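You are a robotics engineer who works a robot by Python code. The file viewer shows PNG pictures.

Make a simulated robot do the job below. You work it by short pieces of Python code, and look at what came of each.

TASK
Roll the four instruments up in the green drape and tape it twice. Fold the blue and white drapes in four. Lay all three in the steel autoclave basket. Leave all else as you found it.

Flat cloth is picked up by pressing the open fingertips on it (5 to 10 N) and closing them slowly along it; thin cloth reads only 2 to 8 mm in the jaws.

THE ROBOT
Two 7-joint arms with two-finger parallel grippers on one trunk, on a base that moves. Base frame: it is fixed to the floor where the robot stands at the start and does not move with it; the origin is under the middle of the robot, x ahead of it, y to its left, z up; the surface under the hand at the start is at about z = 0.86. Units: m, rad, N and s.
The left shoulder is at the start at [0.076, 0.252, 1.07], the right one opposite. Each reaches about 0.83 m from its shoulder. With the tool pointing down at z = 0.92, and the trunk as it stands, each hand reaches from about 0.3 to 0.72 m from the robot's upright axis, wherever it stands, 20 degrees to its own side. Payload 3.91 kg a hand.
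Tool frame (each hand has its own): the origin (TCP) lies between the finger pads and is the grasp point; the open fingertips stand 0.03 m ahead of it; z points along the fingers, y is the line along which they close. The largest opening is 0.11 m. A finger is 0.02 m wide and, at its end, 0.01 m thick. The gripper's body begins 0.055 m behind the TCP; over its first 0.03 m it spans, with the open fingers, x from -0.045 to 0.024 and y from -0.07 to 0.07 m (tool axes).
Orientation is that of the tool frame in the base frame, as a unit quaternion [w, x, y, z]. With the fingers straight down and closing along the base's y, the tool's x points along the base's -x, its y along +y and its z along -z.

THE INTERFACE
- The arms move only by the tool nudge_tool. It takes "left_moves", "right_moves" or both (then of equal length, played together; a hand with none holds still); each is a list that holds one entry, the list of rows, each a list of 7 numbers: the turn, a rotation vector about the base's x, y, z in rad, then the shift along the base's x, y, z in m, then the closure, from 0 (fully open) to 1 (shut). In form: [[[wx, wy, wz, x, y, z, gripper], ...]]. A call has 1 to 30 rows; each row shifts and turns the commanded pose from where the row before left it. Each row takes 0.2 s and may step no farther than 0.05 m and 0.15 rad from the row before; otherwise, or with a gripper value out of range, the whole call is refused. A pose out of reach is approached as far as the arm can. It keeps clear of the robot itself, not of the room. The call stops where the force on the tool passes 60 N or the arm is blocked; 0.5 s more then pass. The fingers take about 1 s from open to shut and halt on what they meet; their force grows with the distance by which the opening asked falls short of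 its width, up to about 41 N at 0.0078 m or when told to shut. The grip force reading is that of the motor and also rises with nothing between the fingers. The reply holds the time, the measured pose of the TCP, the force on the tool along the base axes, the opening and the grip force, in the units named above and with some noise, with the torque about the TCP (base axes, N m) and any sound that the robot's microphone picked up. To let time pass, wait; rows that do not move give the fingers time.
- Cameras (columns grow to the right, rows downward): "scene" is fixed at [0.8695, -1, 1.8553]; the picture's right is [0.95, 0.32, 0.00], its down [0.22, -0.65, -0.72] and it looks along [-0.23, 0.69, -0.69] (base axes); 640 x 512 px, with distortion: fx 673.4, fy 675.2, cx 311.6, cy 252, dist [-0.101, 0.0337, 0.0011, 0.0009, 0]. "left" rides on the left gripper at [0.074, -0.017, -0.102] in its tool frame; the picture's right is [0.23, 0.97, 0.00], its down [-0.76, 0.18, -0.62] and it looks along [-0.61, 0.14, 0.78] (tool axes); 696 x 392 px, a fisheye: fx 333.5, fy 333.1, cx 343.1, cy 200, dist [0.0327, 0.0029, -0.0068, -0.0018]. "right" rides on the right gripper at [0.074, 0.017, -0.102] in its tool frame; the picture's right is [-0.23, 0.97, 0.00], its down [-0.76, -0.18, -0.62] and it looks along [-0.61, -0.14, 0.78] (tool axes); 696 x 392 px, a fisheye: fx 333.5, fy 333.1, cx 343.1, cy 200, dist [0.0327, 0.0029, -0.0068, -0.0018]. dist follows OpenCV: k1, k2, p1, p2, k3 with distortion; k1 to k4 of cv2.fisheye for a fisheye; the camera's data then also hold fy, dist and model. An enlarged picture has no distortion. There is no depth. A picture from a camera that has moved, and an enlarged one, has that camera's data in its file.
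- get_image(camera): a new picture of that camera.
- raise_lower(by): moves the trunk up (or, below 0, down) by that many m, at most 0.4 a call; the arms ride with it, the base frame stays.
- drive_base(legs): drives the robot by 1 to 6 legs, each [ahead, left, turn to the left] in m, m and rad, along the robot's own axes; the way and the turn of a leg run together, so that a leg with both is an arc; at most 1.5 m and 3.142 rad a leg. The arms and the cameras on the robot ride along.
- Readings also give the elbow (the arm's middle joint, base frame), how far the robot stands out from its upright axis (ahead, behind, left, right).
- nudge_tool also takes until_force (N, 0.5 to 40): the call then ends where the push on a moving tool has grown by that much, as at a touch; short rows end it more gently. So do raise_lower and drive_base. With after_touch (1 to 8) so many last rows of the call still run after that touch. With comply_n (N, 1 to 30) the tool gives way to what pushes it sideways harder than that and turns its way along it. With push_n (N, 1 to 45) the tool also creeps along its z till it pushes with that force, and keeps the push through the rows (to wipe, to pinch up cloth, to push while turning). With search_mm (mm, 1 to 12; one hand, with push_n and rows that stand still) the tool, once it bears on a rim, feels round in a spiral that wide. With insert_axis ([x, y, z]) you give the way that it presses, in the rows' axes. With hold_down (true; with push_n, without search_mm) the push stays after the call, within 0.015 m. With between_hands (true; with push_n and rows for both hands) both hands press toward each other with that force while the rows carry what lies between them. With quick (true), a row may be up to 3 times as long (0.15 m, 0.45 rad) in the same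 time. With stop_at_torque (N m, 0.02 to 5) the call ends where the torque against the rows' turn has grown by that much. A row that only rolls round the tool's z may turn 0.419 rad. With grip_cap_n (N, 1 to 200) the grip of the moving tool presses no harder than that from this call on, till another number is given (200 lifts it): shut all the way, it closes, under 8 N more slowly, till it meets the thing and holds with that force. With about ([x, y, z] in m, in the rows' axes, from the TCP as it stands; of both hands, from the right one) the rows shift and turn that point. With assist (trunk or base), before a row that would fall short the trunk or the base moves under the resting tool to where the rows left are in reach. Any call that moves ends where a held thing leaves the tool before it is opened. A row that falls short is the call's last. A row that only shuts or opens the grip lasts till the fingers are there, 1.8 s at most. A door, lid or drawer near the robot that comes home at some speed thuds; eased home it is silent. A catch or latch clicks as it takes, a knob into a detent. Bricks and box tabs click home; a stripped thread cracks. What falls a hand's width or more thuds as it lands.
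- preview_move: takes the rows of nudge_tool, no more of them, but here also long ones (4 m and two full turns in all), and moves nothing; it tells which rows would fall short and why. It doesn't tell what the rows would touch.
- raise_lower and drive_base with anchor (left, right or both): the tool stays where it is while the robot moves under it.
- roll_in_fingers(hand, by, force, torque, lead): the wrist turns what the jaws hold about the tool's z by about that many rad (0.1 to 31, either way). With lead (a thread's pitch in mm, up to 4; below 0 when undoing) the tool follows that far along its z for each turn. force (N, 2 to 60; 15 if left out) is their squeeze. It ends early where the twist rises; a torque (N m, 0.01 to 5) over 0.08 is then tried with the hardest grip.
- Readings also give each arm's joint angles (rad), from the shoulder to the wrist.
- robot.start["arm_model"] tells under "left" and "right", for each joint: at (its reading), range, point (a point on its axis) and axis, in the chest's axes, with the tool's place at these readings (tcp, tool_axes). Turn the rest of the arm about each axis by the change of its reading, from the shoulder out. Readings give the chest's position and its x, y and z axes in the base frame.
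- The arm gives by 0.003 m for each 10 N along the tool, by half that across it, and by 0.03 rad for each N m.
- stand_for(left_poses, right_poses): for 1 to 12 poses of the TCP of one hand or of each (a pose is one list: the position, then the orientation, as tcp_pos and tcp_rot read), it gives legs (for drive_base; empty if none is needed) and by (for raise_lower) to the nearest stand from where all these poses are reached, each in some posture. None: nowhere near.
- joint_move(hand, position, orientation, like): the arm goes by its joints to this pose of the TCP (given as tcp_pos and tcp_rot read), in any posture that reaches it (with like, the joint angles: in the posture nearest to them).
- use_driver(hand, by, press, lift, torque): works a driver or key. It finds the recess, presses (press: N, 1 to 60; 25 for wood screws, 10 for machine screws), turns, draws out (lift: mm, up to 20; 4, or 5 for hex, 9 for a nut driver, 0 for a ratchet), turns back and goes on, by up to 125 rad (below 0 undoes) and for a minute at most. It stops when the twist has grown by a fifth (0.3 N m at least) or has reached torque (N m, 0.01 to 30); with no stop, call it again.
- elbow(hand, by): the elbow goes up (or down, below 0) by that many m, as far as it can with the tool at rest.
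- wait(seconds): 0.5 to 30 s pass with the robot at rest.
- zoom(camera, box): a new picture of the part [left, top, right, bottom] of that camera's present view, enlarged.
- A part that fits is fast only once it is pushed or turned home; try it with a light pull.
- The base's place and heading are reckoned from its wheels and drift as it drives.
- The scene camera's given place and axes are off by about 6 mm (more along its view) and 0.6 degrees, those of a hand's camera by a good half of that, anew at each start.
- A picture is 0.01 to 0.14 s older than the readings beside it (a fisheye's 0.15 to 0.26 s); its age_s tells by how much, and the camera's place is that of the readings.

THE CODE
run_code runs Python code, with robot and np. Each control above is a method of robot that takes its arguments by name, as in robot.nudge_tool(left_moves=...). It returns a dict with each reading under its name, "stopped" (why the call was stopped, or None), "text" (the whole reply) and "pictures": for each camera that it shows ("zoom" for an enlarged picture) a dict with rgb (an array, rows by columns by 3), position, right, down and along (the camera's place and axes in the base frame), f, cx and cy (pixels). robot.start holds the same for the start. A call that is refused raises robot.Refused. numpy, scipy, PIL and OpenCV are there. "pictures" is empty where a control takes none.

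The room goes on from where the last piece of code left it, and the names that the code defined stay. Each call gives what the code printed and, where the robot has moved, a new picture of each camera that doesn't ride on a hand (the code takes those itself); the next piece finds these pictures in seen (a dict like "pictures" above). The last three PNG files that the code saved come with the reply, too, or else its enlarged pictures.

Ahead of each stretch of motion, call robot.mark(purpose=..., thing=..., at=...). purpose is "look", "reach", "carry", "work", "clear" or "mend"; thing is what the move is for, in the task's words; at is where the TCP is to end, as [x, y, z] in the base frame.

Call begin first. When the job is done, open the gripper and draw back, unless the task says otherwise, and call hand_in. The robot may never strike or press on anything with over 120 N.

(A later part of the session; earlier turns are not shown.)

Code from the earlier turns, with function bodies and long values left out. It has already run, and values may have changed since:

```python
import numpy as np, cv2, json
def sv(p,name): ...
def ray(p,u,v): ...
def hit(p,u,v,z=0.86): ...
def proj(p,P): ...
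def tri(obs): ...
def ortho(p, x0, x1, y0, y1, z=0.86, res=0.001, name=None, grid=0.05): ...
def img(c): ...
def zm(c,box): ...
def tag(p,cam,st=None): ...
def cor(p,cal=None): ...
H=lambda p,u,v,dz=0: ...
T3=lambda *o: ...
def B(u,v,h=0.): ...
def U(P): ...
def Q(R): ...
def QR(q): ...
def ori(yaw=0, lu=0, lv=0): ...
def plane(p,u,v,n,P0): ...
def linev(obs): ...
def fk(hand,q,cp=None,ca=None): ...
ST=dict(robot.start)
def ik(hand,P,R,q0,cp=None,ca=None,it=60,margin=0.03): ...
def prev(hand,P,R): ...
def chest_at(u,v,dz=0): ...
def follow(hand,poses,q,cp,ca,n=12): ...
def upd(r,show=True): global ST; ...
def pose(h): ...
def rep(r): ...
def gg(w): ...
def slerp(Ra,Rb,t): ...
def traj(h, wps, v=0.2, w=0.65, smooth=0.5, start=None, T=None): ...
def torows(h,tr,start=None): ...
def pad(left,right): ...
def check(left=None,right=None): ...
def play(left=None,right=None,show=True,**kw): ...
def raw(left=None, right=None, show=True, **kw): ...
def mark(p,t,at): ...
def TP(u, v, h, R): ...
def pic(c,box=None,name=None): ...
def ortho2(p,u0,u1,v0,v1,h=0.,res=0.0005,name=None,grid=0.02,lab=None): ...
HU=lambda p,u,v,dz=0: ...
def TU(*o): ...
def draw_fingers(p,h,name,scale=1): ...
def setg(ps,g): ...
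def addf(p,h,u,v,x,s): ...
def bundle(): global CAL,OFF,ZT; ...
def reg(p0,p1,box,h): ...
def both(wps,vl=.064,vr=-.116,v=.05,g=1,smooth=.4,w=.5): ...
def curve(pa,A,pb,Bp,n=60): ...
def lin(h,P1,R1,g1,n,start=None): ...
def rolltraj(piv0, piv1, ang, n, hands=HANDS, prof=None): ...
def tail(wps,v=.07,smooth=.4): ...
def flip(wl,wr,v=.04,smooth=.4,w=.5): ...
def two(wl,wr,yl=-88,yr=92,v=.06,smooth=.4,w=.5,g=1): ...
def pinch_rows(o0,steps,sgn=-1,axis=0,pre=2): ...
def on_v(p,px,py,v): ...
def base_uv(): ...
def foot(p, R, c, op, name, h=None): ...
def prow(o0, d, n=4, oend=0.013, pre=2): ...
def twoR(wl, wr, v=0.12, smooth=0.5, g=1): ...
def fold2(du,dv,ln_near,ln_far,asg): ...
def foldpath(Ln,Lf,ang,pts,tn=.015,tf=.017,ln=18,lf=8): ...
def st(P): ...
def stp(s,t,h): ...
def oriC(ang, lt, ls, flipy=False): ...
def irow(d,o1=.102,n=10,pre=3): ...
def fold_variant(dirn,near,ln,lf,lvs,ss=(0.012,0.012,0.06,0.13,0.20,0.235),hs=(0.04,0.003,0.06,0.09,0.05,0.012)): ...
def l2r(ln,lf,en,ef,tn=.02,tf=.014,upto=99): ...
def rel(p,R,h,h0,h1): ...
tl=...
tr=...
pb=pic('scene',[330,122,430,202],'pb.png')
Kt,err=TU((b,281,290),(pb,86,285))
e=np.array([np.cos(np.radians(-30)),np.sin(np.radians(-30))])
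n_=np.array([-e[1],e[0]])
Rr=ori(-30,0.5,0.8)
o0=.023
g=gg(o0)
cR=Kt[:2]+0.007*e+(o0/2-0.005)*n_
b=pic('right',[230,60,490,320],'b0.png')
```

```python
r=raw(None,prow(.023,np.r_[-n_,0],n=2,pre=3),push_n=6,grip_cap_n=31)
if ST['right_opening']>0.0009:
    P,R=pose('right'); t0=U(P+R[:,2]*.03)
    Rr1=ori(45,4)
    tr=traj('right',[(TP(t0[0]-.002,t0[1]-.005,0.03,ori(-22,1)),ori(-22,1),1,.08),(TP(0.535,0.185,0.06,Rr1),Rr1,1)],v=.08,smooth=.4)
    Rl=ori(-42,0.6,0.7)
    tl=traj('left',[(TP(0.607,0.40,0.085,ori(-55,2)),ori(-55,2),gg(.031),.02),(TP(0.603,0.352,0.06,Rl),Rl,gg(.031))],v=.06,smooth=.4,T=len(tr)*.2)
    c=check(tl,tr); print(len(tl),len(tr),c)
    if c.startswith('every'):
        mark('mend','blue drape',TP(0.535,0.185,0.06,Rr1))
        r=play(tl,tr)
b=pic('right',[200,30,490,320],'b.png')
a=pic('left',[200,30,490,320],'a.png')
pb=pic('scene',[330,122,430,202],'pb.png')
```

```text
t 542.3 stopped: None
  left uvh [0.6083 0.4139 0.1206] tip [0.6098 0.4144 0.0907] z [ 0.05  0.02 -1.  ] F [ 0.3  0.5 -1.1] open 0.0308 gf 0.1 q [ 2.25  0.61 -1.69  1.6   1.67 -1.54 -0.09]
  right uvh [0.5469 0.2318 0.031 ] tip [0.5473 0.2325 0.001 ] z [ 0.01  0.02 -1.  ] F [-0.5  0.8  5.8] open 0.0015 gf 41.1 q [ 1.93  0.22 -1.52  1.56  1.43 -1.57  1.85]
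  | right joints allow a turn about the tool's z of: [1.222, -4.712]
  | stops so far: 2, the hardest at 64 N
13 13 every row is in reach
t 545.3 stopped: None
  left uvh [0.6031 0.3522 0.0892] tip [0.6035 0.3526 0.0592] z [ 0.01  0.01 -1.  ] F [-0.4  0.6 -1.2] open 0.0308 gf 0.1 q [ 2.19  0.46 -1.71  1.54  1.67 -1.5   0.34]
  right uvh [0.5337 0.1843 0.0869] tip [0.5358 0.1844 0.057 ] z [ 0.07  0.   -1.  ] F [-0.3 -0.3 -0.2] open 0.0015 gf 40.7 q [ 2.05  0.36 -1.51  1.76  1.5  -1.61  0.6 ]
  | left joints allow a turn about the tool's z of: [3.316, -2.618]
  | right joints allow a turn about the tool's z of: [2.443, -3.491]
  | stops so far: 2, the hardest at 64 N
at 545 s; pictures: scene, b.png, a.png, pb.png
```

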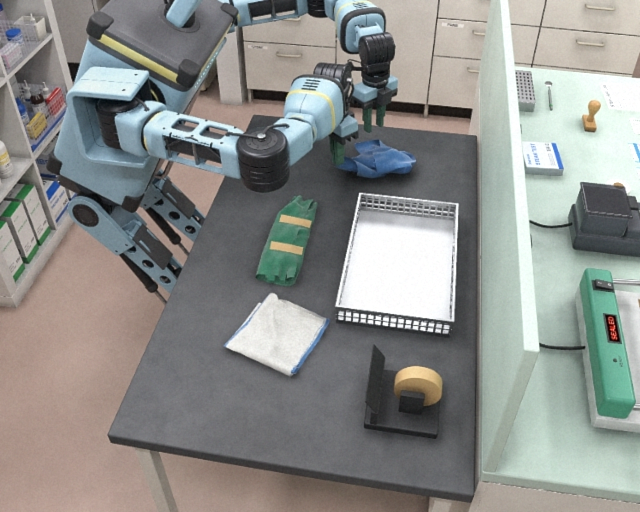

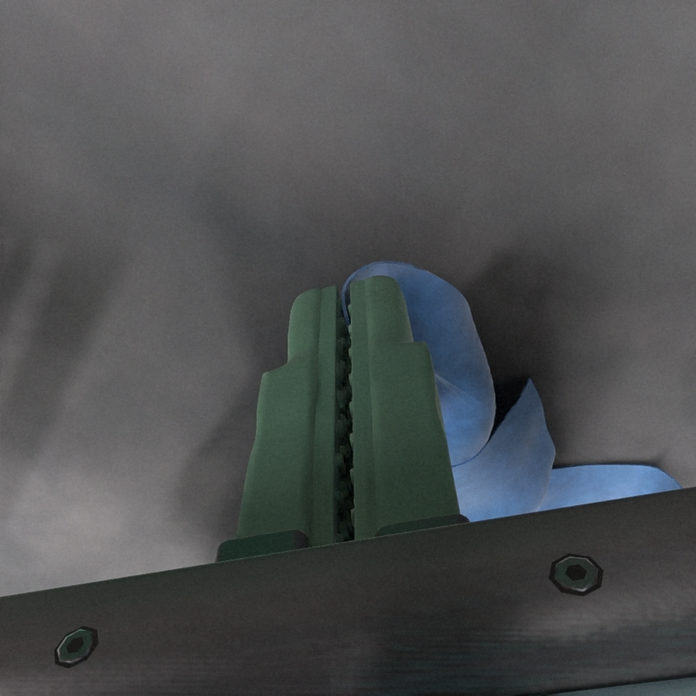

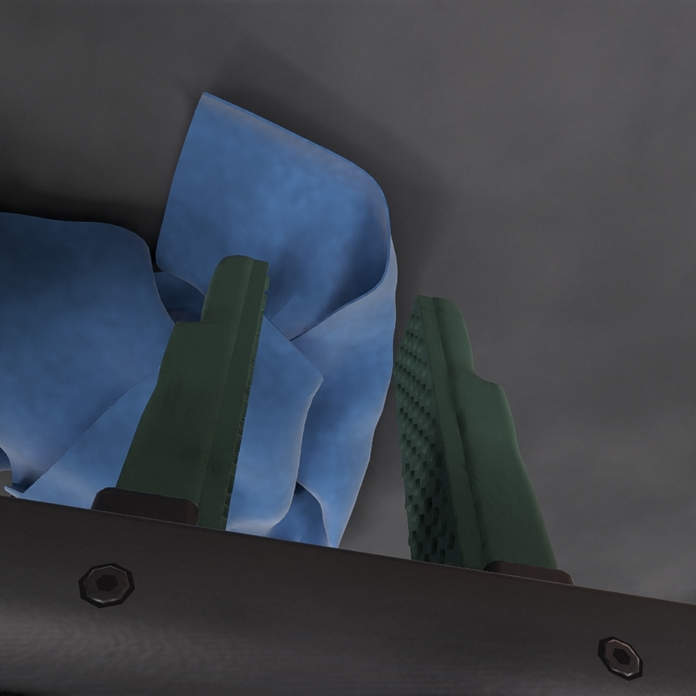

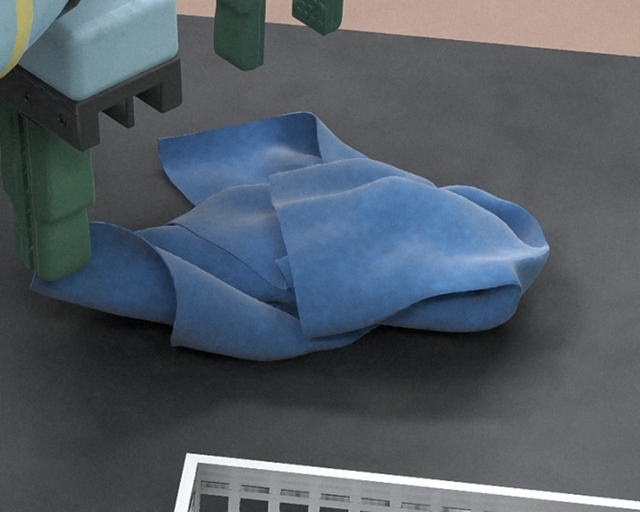

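```python
K3t,err=TU((a,204,93),(pb,158,139)); print(K3t,err)
print('E2',HU(a,192,122,.004),HU(a,175,180,.002),HU(a,158,255,.002),'scene',HU(pb,163,172,.003),HU(pb,190,201,.002))
print('hem',HU(a,290,137,.012),TU((a,380,185),(pb,312,112)))
```

```text
[0.5587 0.3414 0.0125] [0.0001 0.0001]
E2 [0.5639 0.3322 0.004 ] [0.5742 0.3185 0.002 ] [0.5896 0.3005 0.002 ] scene [0.5624 0.3322 0.003 ] [0.5756 0.3151 0.002 ]
hem [0.5773 0.3538 0.012 ] (array([0.6098, 0.3696, 0.0088]), array([0.0095, 0.0095]))
at 545 s; pictures: none, as the robot has not moved
```

```python
e=np.array([np.cos(np.radians(-52)),np.sin(np.radians(-52))]); n_=np.array([-e[1],e[0]])
Rl=ori(-52,0.8*n_[0],0.8*n_[1]); g=gg(.031)
cL=K3t[:2]+0.009*e+0.0099*n_; print(cL)
tl=traj('left',[(TP(*cL,0.03,Rl),Rl,g),(TP(*cL,0.003,Rl),Rl,g,.04)],v=.07,smooth=.3)
c=check(tl,None); print(c)
if c.startswith('every'):
    mark('mend','blue drape',TP(*cL,0.002,Rl))
    r=play(tl,None)
    a=pic('left',[230,60,490,320],'a.png')
```

```text
[0.5721 0.3404]
every row is in reach
t 547.6 stopped: None
  left uvh [0.5716 0.3396 0.0332] tip [0.5718 0.3399 0.0032] z [ 0.01  0.01 -1.  ] F [-0.1  0.1 -0.5] open 0.0308 gf 0.0 q [ 2.12  0.47 -1.75  1.66  1.59 -1.41  0.29]
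  right uvh [0.5337 0.1844 0.0868] tip [0.5359 0.1844 0.0569] z [ 0.07  0.   -1.  ] F [-0.4 -0.5 -0.3] open 0.0015 gf 41.2 q [ 2.05  0.36 -1.51  1.76  1.5  -1.61  0.6 ]
  | left joints allow a turn about the tool's z of: [3.142, -2.618]
  | stops so far: 2, the hardest at 64 N
at 548 s; pictures: scene, a.png
```

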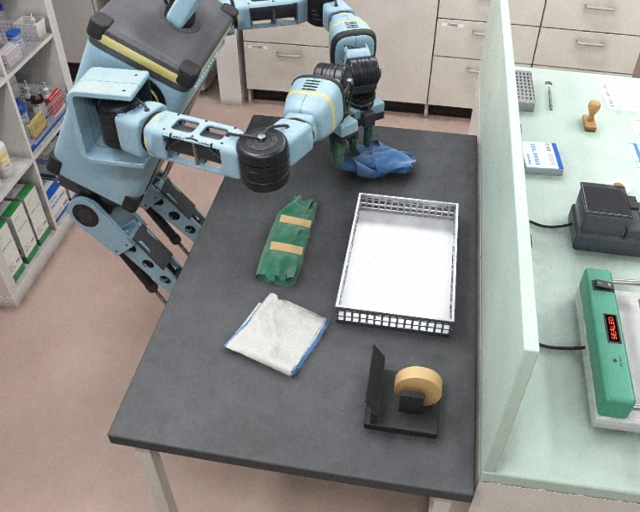

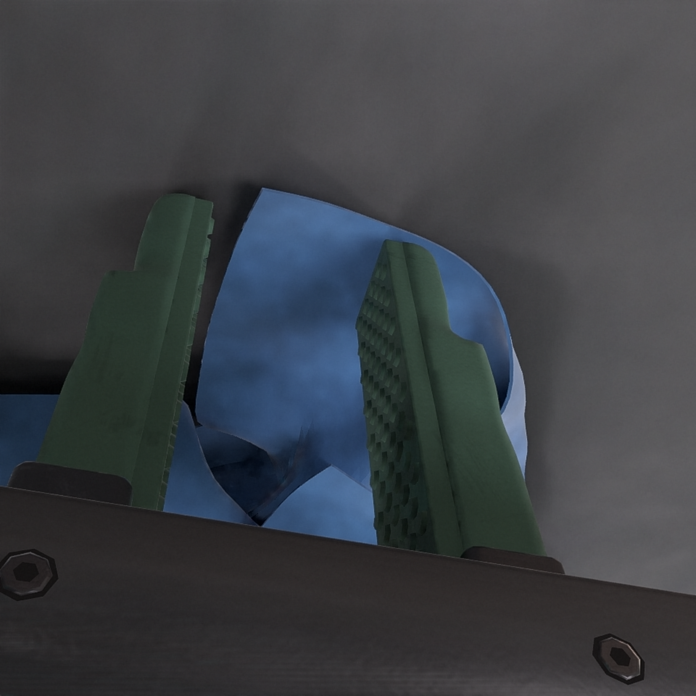

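```python
r=raw(prow(.031,np.r_[-n_,0],n=4,pre=3),None,push_n=7,grip_cap_n=31)
a=pic('left',[230,60,490,320],'a0.png')
if ST['left_opening']>0.0009:
    P,R=pose('left'); t0=U(P+R[:,2]*.03)
    wl=[(t0[0],t0[1]+.004,0.035,ori(-58,2)),(0.585,0.385,0.14,ori(-88,8))]
    wr=[(0.545,0.183,0.075,ori(58,5)),(0.585,0.18,0.14,ori(88,8))]
    tl,tr=twoR(wl,wr,v=.1)
    c=check(tl,tr); print(c)
    if c.startswith('every'):
        mark('mend','blue drape',TP(*wl[-1]))
        r=play(tl,tr)
b=pic('right',None,'b.png'); a=pic('left',None,'a.png')
pb=pic('scene',[300,60,460,188],'pb.png')
```

```text
t 549.8 stopped: None
  left uvh [0.5618 0.3316 0.033 ] tip [0.5622 0.3321 0.003 ] z [ 0.01  0.01 -1.  ] F [0.9 1.7 6.9] open 0.002 gf 30.7 q [ 2.11  0.46 -1.75  1.69  1.58 -1.42  0.32]
  right uvh [0.5327 0.1844 0.0869] tip [0.5348 0.1844 0.057 ] z [ 0.07  0.   -1.  ] F [-0.4 -0.5 -0.2] open 0.0015 gf 40.7 q [ 2.05  0.36 -1.51  1.76  1.5  -1.61  0.6 ]
  | left joints allow a turn about the tool's z of: [3.316, -2.618]
  | stops so far: 2, the hardest at 64 N
every row is in reach
t 553.4 stopped: None
  left uvh [0.5792 0.3851 0.166 ] tip [0.5833 0.385  0.1363] z [ 0.13 -0.   -0.99] F [-0.3  0.  -1.1] open 0.0018 gf 30.1 q [ 2.31  0.62 -1.62  1.75  1.66 -1.57 -0.4 ]
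  right uvh [0.5809 0.1802 0.1701] tip [0.5852 0.1802 0.1404] z [ 0.14  0.   -0.99] F [-0.6 -0.4 -0.4] open 0.0015 gf 40.5 q [ 2.18  0.33 -1.44  1.59  1.54 -1.69 -0.29]
  | left joints allow a turn about the tool's z of: [2.618, -3.316]
  | right joints allow a turn about the tool's z of: [3.316, -2.618]
  | stops so far: 2, the hardest at 64 N
at 553 s; pictures: scene, b.png, a.png, pb.png
```

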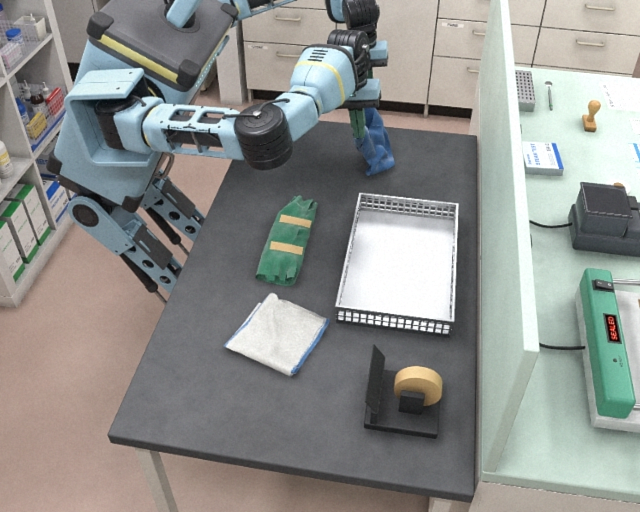

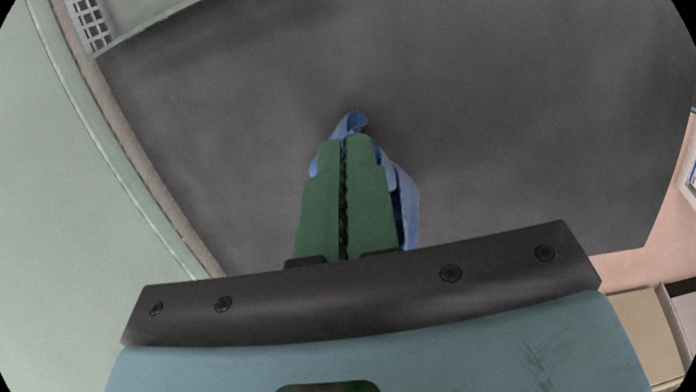

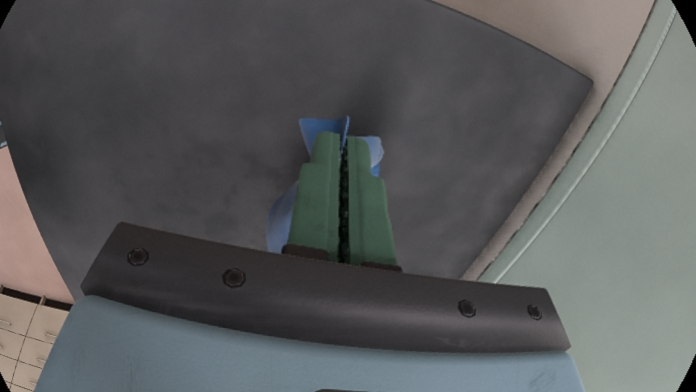

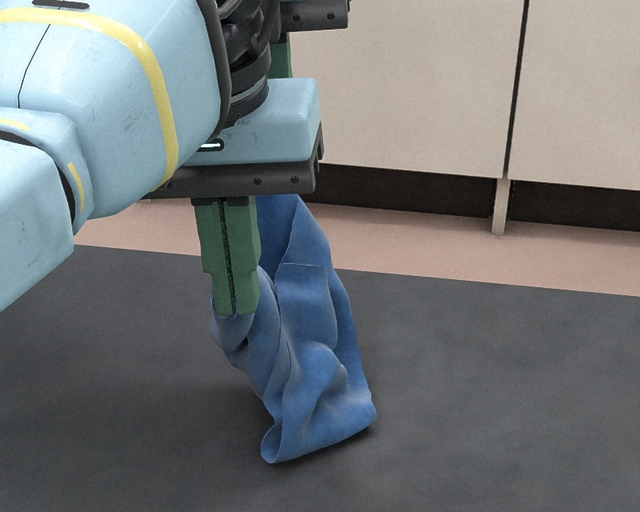

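```python
wl=[(0.60,0.405,0.23,ori(-90,14)),(0.61,0.417,0.33,ori(-90,20))]
wr=[(0.60,0.172,0.23,ori(90,14)),(0.61,0.167,0.33,ori(90,20))]
tl,tr=twoR(wl,wr,v=.16)
c=check(tl,tr); print(c)
if c.startswith('every'):
    mark('mend','blue drape',TP(*wr[-1]))
    r=play(tl,tr)
    b=pic('right',[200,0,560,360],'b.png'); a=pic('left',[130,0,490,360],'a.png')
    pb=pic('scene',[270,10,490,186],'pb.png')
```

```text
every row is in reach
t 555.6 stopped: None
  left uvh [0.5996 0.4167 0.3587] tip [0.6099 0.4166 0.3305] z [ 0.34 -0.   -0.94] F [-0.5  0.3 -0.9] open 0.0018 gf 29.7 q [ 2.59  0.6  -1.48  1.53  1.71 -1.76 -0.61]
  right uvh [0.5991 0.1672 0.358 ] tip [0.6094 0.1671 0.3299] z [ 0.34 -0.   -0.94] F [-0.2  0.  -0.1] open 0.0015 gf 41.1 q [ 2.53  0.28 -1.39  1.36  1.63 -1.8  -0.48]
  | left joints allow a turn about the tool's z of: [2.269, -3.665]
  | right joints allow a turn about the tool's z of: [3.491, -2.443]
  | stops so far: 2, the hardest at 64 N
at 557 s; pictures: scene, b.png, a.png, pb.png
```

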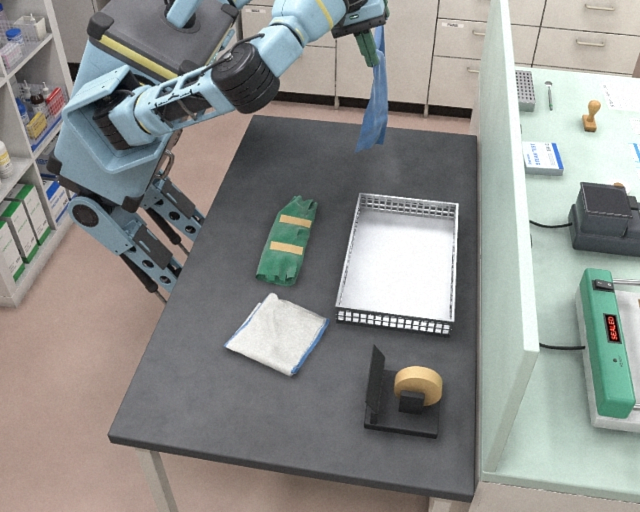

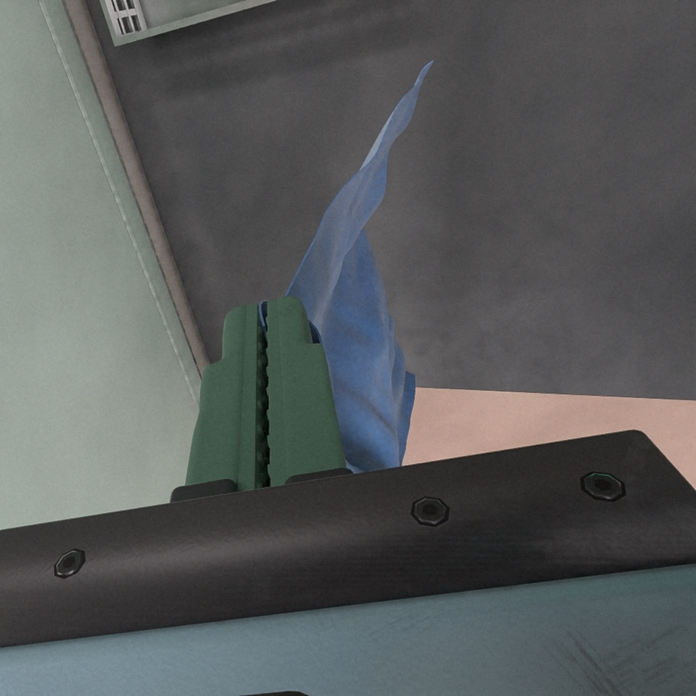

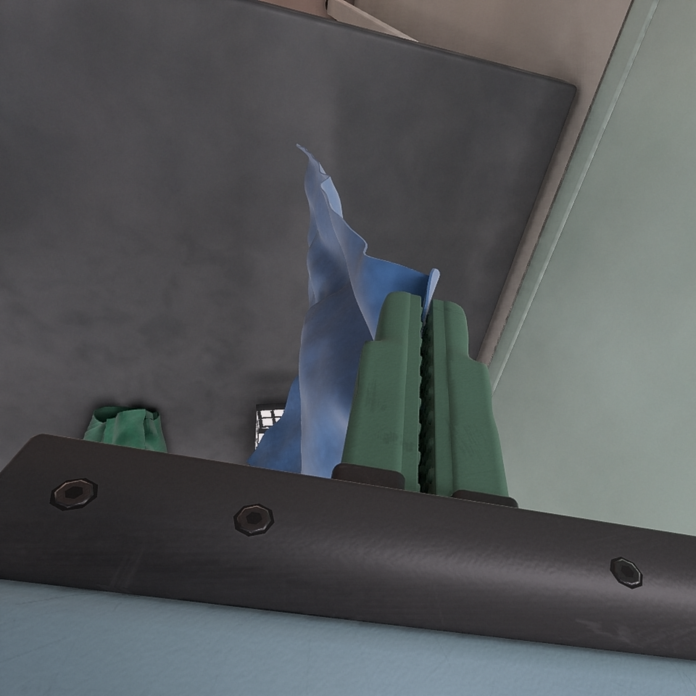

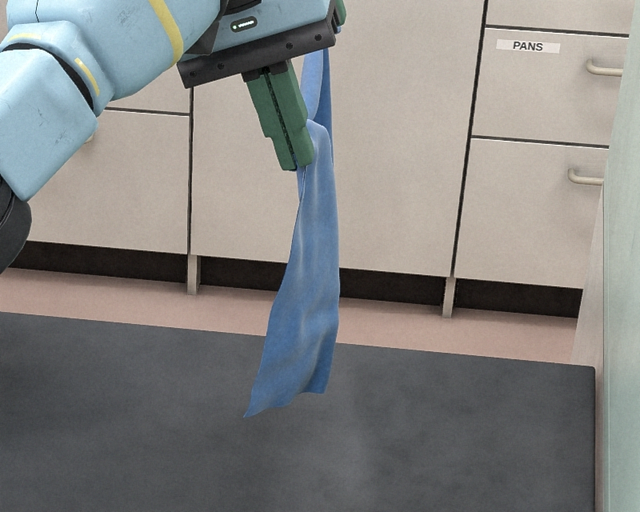

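```python
print(TU((b,433,60),(pb,244,418)))
for v in(.38,.40,.42): print(on_v(a,297,145,v))
b2=pic('right',[290,60,470,240],'b2.png')
pb2=pic('scene',[340,30,410,86],'pb2.png')
pb3=pic('scene',[325,85,425,165],'pb3.png')
```

```text
(array([0.5817, 0.1331, 0.1278]), array([0.0004, 0.0004]))
[0.622  0.38   0.0235]
[0.6094 0.4    0.099 ]
[0.5969 0.42   0.1744]
at 557 s; pictures: b2.png, pb2.png, pb3.png
```

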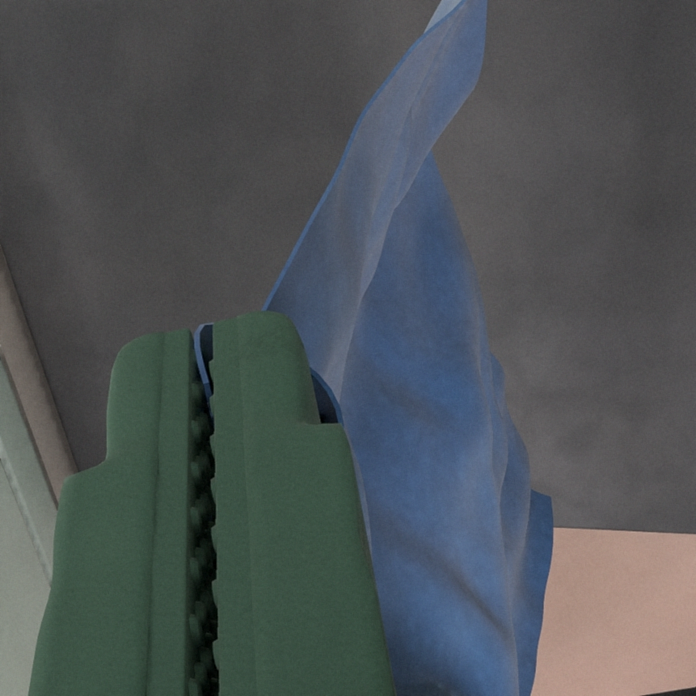

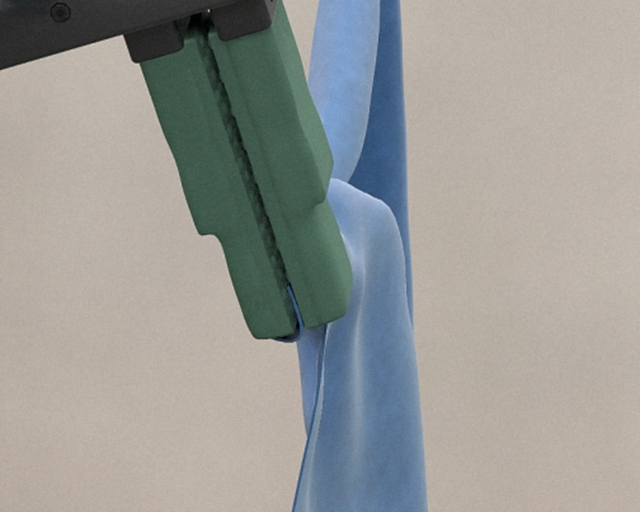

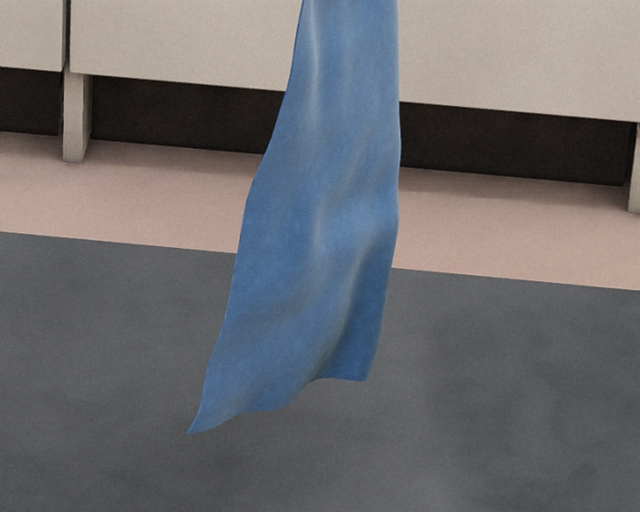

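```python
pl=[(0.47,0.42,0.325,10),(0.36,0.424,0.295,0),(0.352,0.425,0.273,-2),(0.41,0.425,0.243,-8),(0.60,0.425,0.05,-22),(0.622,0.425,0.02,-25)]
pr=[(0.47,0.175,0.30,10),(0.365,0.180,0.255,0),(0.357,0.180,0.228,-2),(0.405,0.180,0.203,-8),(0.56,0.180,0.055,-22),(0.58,0.180,0.03,-25)]
wl=[(u,v,h,ori(-90,l)) for u,v,h,l in pl]; wr=[(u,v,h,ori(90,l)) for u,v,h,l in pr]
def twoS(wl,wr,v,smooth=.5,g=1):
    # both hands reach their waypoints at the same times
    sl=[U(pose('left')[0]+pose('left')[1][:,2]*.03)]+[np.array(w[:3]) for w in wl]; sr=[U(pose('right')[0]+pose('right')[1][:,2]*.03)]+[np.array(w[:3]) for w in wr]
    A=[];Bq=[]
    for i in range(len(wl)):
        dl=np.linalg.norm(sl[i+1]-sl[i]); dr=np.linalg.norm(sr[i+1]-sr[i]); vv=v[i] if hasattr(v,'__len__') else v; T=max(dl,dr)/vv
        A.append((TP(*wl[i]),wl[i][3],g,max(dl,1e-4)/T)); Bq.append((TP(*wr[i]),wr[i][3],g,max(dr,1e-4)/T))
    tl=traj('left',A,smooth=smooth); tr=traj('right',Bq,smooth=smooth,T=len(tl)*.2)
    if len(tr)>len(tl): tl=traj('left',A,smooth=smooth,T=len(tr)*.2)
    return tl,tr
tl,tr=twoS(wl,wr,[.13,.11,.05,.09,.11,.06])
c=check(tl,tr); print(len(tl),c)
if c.startswith('every'):
    mark('mend','blue drape',TP(*wl[-1]))
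    r=play(tl,tr)
    b=pic('right',[150,0,542,392],'b.png'); a=pic('left',None,'a.png')
    pb=pic('scene',[240,95,400,223],'pb.png')
```

```text
36 every row is in reach
t 564.9 stopped: None
  left uvh [0.6354 0.425  0.0455] tip [0.6227 0.425  0.0184] z [-0.42  0.   -0.91] F [-0.1  0.2 -1.2] open 0.0018 gf 30.0 q [ 2.05  0.34 -1.71  0.9   1.89 -1.81 -0.99]
  right uvh [0.5941 0.1797 0.0563] tip [0.5813 0.1797 0.0292] z [-0.42 -0.   -0.91] F [-0.3 -0.1  0.1] open 0.0015 gf 41.1 q [ 2.02  0.11 -1.61  0.96  1.89 -1.8  -0.7 ]
  | left joints allow a turn about the tool's z of: [1.92, -4.189]
  | right joints allow a turn about the tool's z of: [3.84, -2.269]
  | stops so far: 2, the hardest at 64 N
at 565 s; pictures: scene, b.png, a.png, pb.png
```

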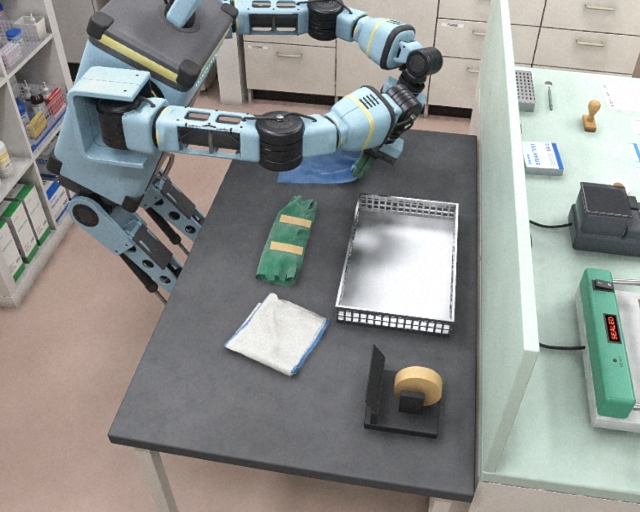

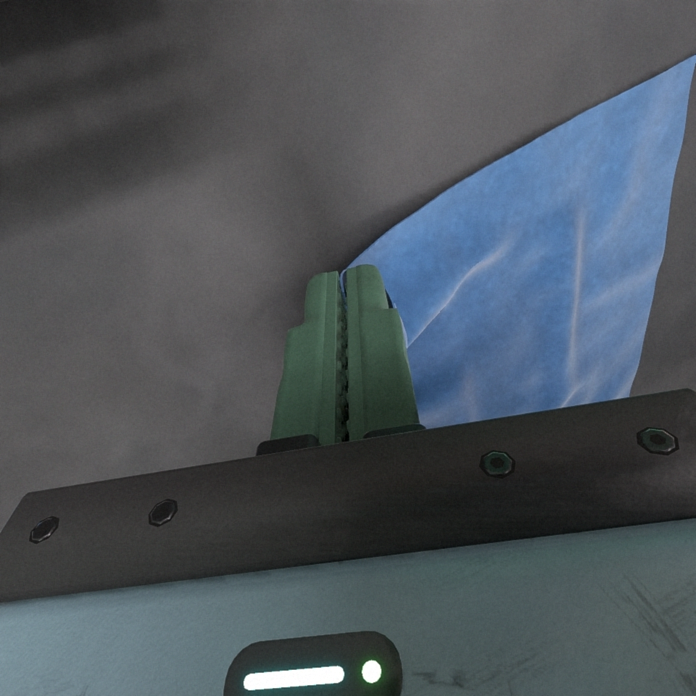

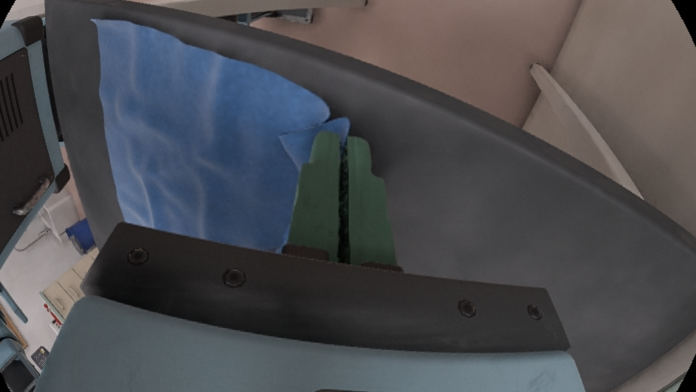

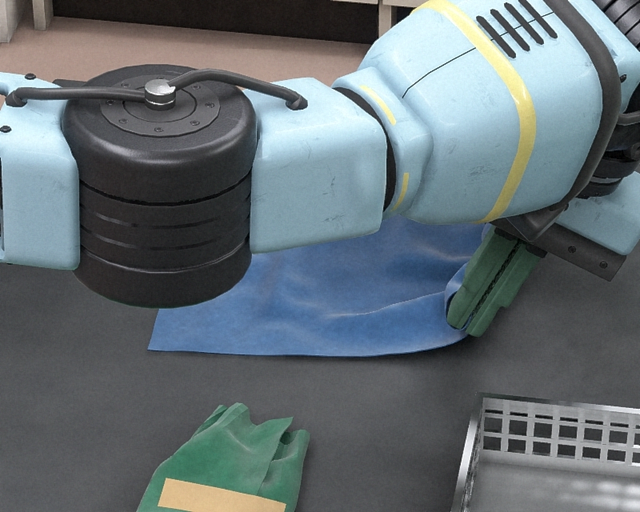

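```python
print('near right',HU(pb,148,350,.001),HU(b,695,55,.001),'near left',HU(a,91,19,.002),'left edge',HU(a,200,50,.002),HU(a,300,87,.002),'right edge',HU(pb,400,355,.001))
a2=pic('left',[230,50,410,230],'a2.png')
b2=pic('right',[280,70,460,250],'b2.png')
pb2=pic('scene',[325,140,385,188],'pb2.png')
```

```text
near right [0.3909 0.1618 0.001 ] [0.3913 0.16   0.001 ] near left [0.3737 0.4442 0.002 ] left edge [0.517  0.4428 0.002 ] [0.5885 0.4411 0.002 ] right edge [0.5443 0.1815 0.001 ]
at 565 s; pictures: a2.png, b2.png, pb2.png
```

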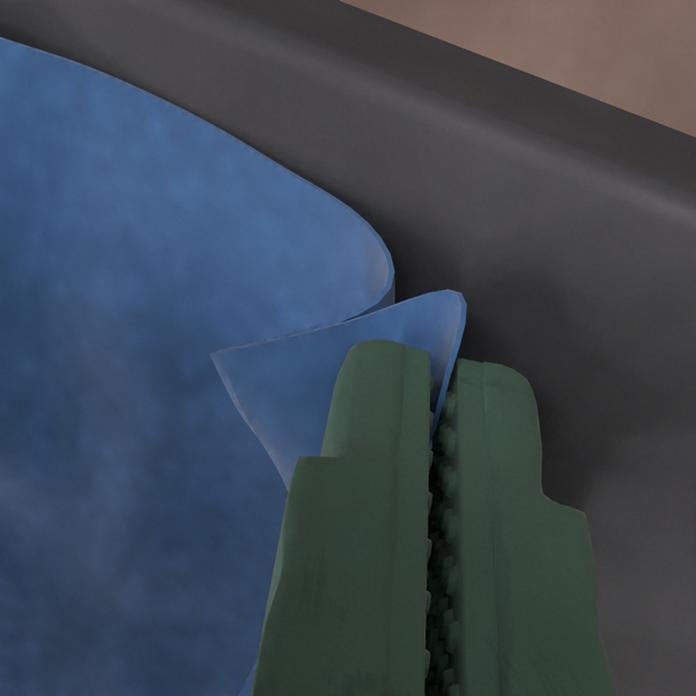

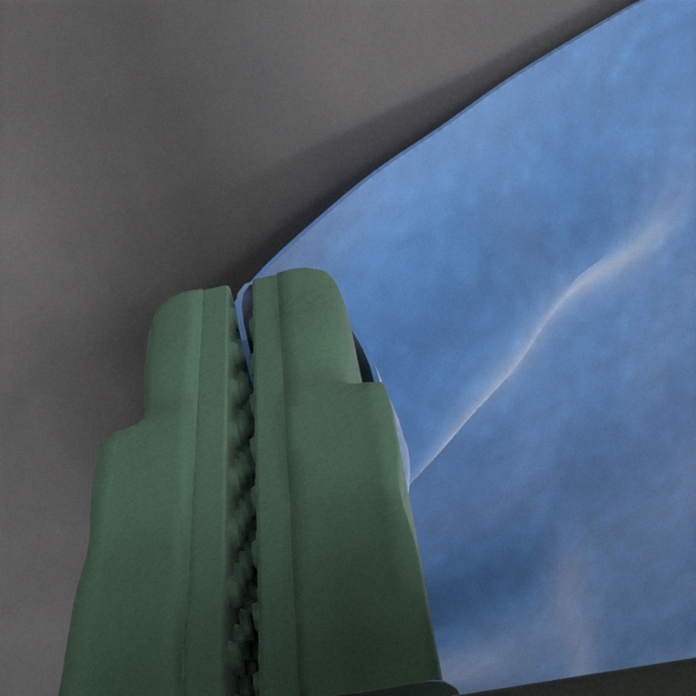

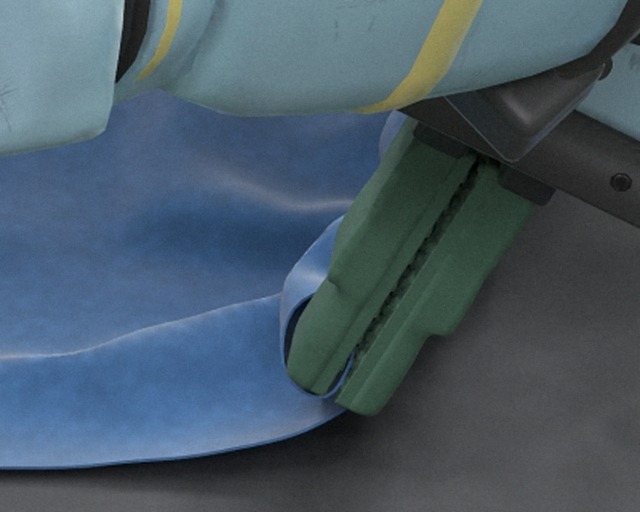

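```python
Rl=ori(-90,-25); Rr=ori(90,-25); g=gg(.024); g2=gg(.031)
tl=traj('left',[(TP(0.630,0.398,0.017,Rl),Rl,1,.04),(TP(0.640,0.398,0.021,Rl),Rl,g,.02),(TP(0.652,0.402,0.04,ori(-90,-18)),ori(-90,-18),g2,.05),(TP(0.64,0.41,0.09,ori(-90,-10)),ori(-90,-10),g2,.1)],smooth=.3,T=2.8)
tr=traj('right',[(TP(0.588,0.153,0.029,Rr),Rr,1,.04),(TP(0.596,0.150,0.031,Rr),Rr,g,.02),(TP(0.602,0.138,0.05,ori(90,-18)),ori(90,-18),g2,.05),(TP(0.59,0.135,0.10,ori(90,-10)),ori(90,-10),g2,.1)],smooth=.3,T=2.8)
c=check(tl,tr); print(len(tl),len(tr),c)
if c.startswith('every'):
    mark('mend','blue drape',TP(0.64,0.41,0.09,Rl))
    r=play(tl,tr)
    b=pic('right',[150,0,542,392],'b.png'); a=pic('left',[100,0,492,392],'a.png')
    pb=pic('scene',[250,100,400,220],'pb.png')
```

```text
14 14 every row is in reach
t 568.3 stopped: None
  left uvh [0.6455 0.4093 0.1206] tip [0.6404 0.4095 0.0911] z [-0.17  0.   -0.99] F [-0.1  0.3 -1.3] open 0.0308 gf 0.0 q [ 2.2   0.43 -1.67  1.17  1.82 -1.7  -0.82]
  right uvh [0.5951 0.1346 0.1303] tip [0.5899 0.1346 0.1008] z [-0.17  0.   -0.99] F [-0.3 -0.7 -0.1] open 0.0308 gf 0.1 q [ 2.19  0.35 -1.6   1.34  1.83 -1.7  -0.57]
  | left joints allow a turn about the tool's z of: [2.094, -4.014]
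  | right joints allow a turn about the tool's z of: [3.665, -2.443]
  | stops so far: 2, the hardest at 64 N
at 568 s; pictures: scene, b.png, a.png, pb.png
```

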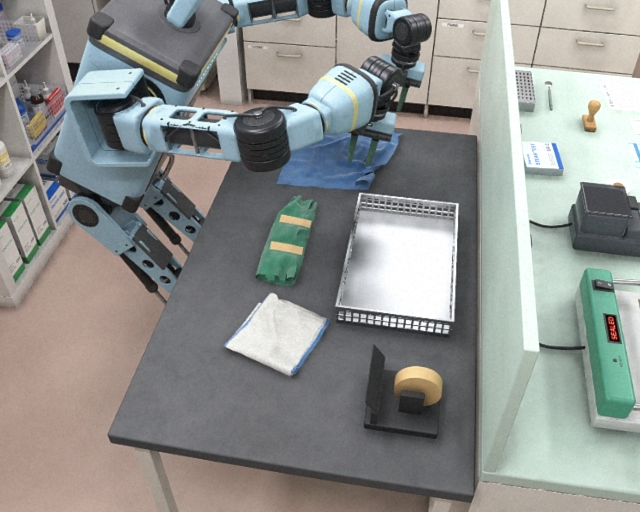

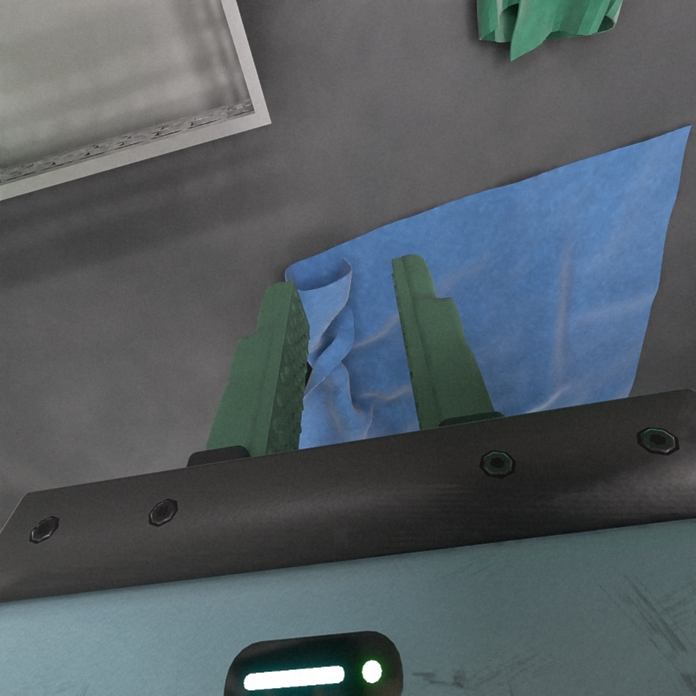

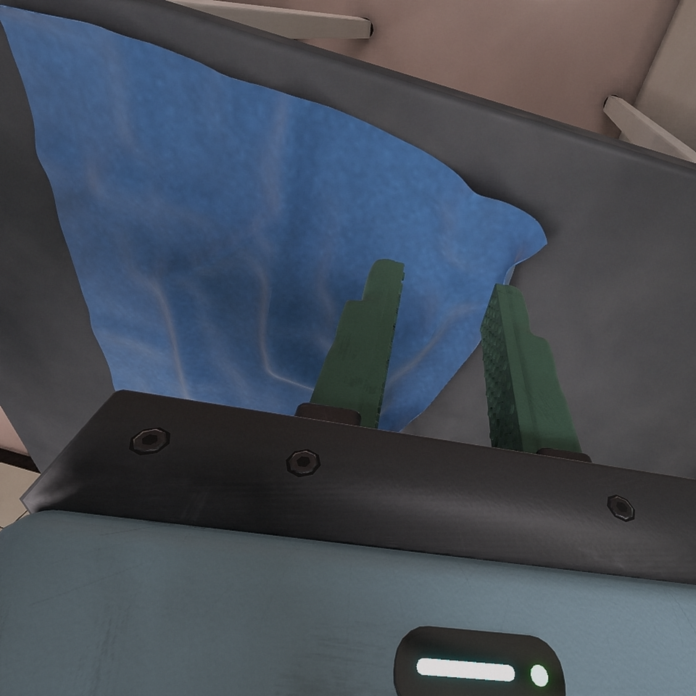

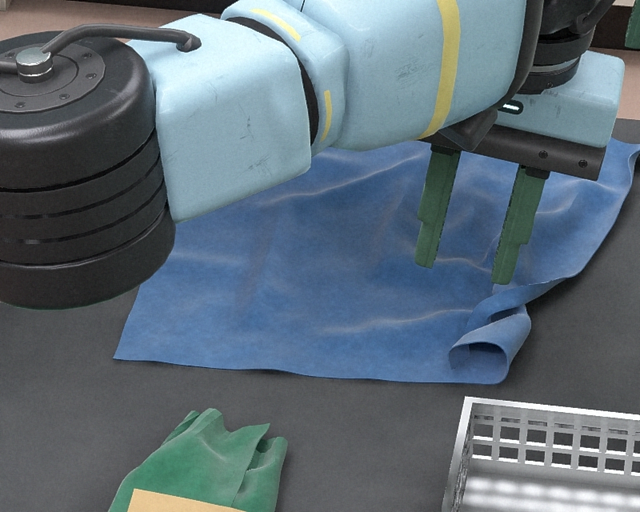

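```python
b2=pic('right',[295,95,405,255],'b2.png')
pb2=pic('scene',[345,155,395,195],'pb2.png')
print('near right',HU(b,690,126,.001),HU(pb,113,358,.001),'near left',HU(a,0,5,.002),'far left',HU(a,548,241,.002),'left edge',HU(a,230,76,.002),HU(a,470,186,.002))
```

```text
near right [0.3903 0.1544 0.001 ] [0.3909 0.156  0.001 ] near left [0.3981 0.4403 0.002 ] far left [0.6796 0.4077 0.002 ] left edge [0.5108 0.4394 0.002 ] [0.6334 0.4228 0.002 ]
at 568 s; pictures: b2.png, pb2.png
```

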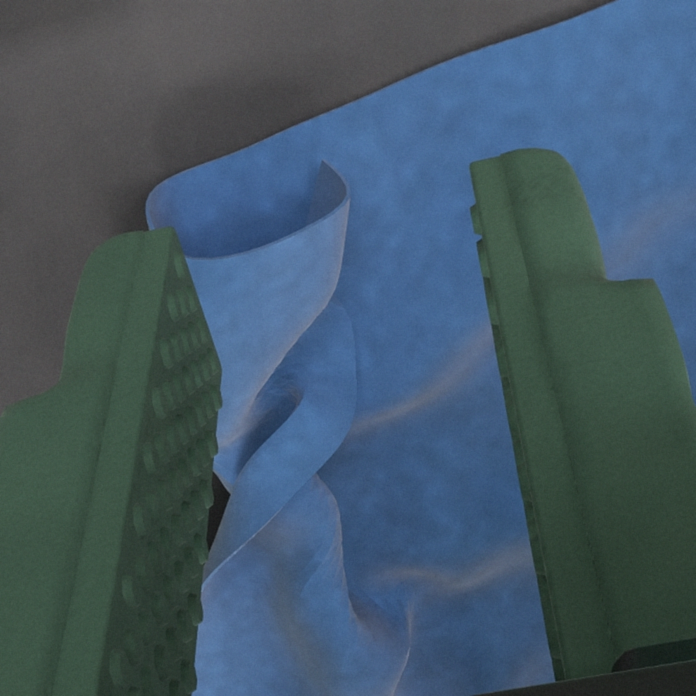

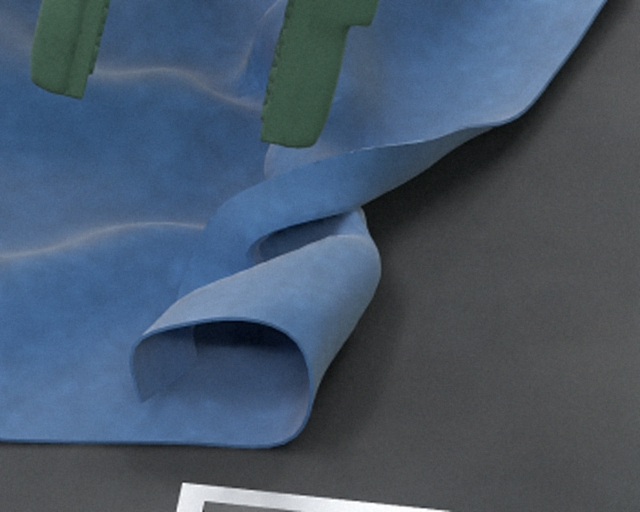

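```python
tip_,err=TU((b2,322,160),(pb2,141,403)); print(tip_,err,'rear wall',TU((b2,348,200),(pb2,132,355)),'base',HU(b2,355,340,.003),'front',HU(b2,147,210,.008))
e=np.array([np.cos(np.radians(-6)),np.sin(np.radians(-6))])
Rr=ori(84,1.3*e[0],1.3*e[1]); g=gg(.014)
cI=np.array([tip_[0]-0.027,tip_[1]+0.017]); print(cI)
tr=traj('right',[(TP(*cI,0.05,Rr),Rr,g),(TP(*cI,0.002,Rr),Rr,g,.06)],v=.09,smooth=.4)
Rl=ori(-90,0.8)
tl=traj('left',[(TP(0.55,0.425,0.085,Rl),Rl,gg(.031))],v=.08,smooth=.4,T=len(tr)*.2)
c=check(tl,tr); print(len(tl),len(tr),c)
foot(b2,Rr,(*cI,0.001),0.014,'b2.png')
```

```text
[0.5844 0.1655 0.0092] [0.0006 0.0006] rear wall (array([0.582 , 0.1706, 0.0164]), array([0.0003, 0.0003])) base [0.5861 0.2071 0.003 ] front [0.6156 0.1656 0.008 ]
[0.5574 0.1825]
11 11 every row is in reach
at 568 s; pictures: scene, b2.png
```

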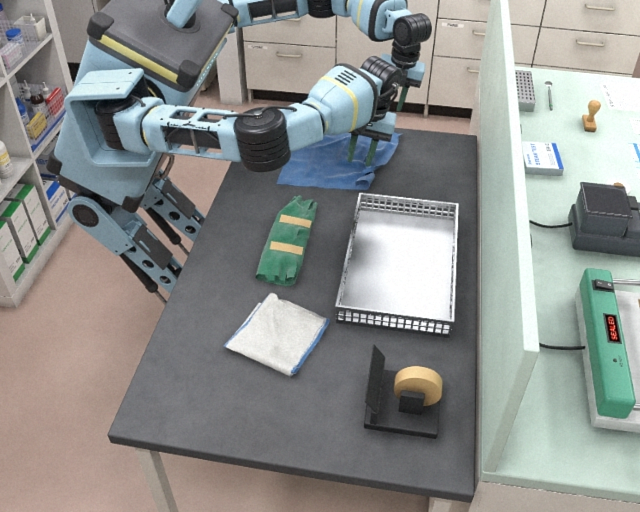

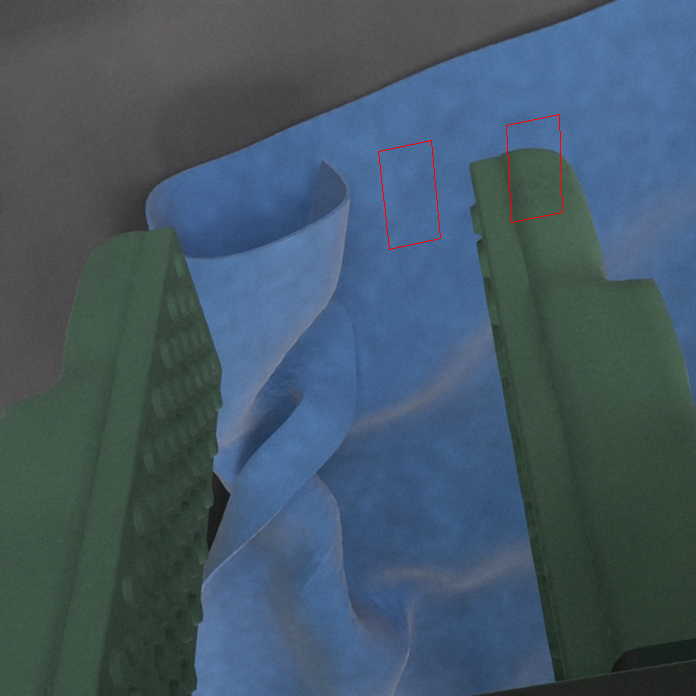

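```python
tl=traj('left',[(TP(0.43,0.43,0.075,Rl),Rl,gg(.031)),(TP(0.408,0.432,0.035,Rl),Rl,gg(.031),.08)],v=.16,smooth=.4,T=len(tr)*.2)
c=check(tl,tr); print(len(tl),len(tr),c)
if c.startswith('every'):
    mark('mend','blue drape',TP(*(cI+e*.047),0.002,Rr))
    r=play(tl,tr)
    d=np.r_[e,0]; rows=[[0,0,0,0,0,0,g] for _ in range(3)]; o=.014
    for s_ in np.linspace(.014,.108,11)[1:]:
        rows.append([0,0,0,*(d*(s_-o)/2),gg(s_)]); o=s_
    rows.append([0,0,0,0,0,0,gg(.108)])
    r=raw(None,rows,push_n=4)
    b=pic('right',[150,0,542,392],'b.png'); a=pic('left',[200,30,490,320],'a.png')
    pb=pic('scene',[320,125,420,205],'pb.png')
```

```text
12 11 every row is in reach
t 571.2 stopped: None
  left uvh [0.4063 0.433  0.0642] tip [0.4067 0.433  0.0342] z [ 0.02 -0.   -1.  ] F [-0.1  0.4 -1. ] open 0.0308 gf 0.1 q [ 2.2   0.93 -1.76  2.4   1.56 -1.46 -0.1 ]
  right uvh [0.5567 0.1837 0.0318] tip [0.5572 0.1838 0.0018] z [ 0.02  0.   -1.  ] F [-0.6 -0.5  0.3] open 0.0139 gf 0.0 q [ 2.07  0.33 -1.71  1.61  1.56 -1.43 -0.19]
  | left joints allow a turn about the tool's z of: [2.793, -2.967]
  | right joints allow a turn about the tool's z of: [3.142, -2.793]
  | stops so far: 2, the hardest at 64 N
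t 574.2 stopped: None
  left uvh [0.4065 0.433  0.0645] tip [0.4069 0.4329 0.0345] z [ 0.02 -0.   -1.  ] F [-0.1  0.5 -0.7] open 0.0308 gf 0.1 q [ 2.2   0.93 -1.76  2.39  1.56 -1.46 -0.1 ]
  right uvh [0.6023 0.1784 0.0323] tip [0.6026 0.1784 0.0023] z [ 0.01  0.   -1.  ] F [-1.6 -0.3  4.4] open 0.1082 gf 0.3 q [ 2.05  0.28 -1.69  1.41  1.57 -1.45 -0.35]
  | right joints allow a turn about the tool's z of: [3.316, -2.618]
  | stops so far: 2, the hardest at 64 N
at 574 s; pictures: scene, b.png, a.png, pb.png
```

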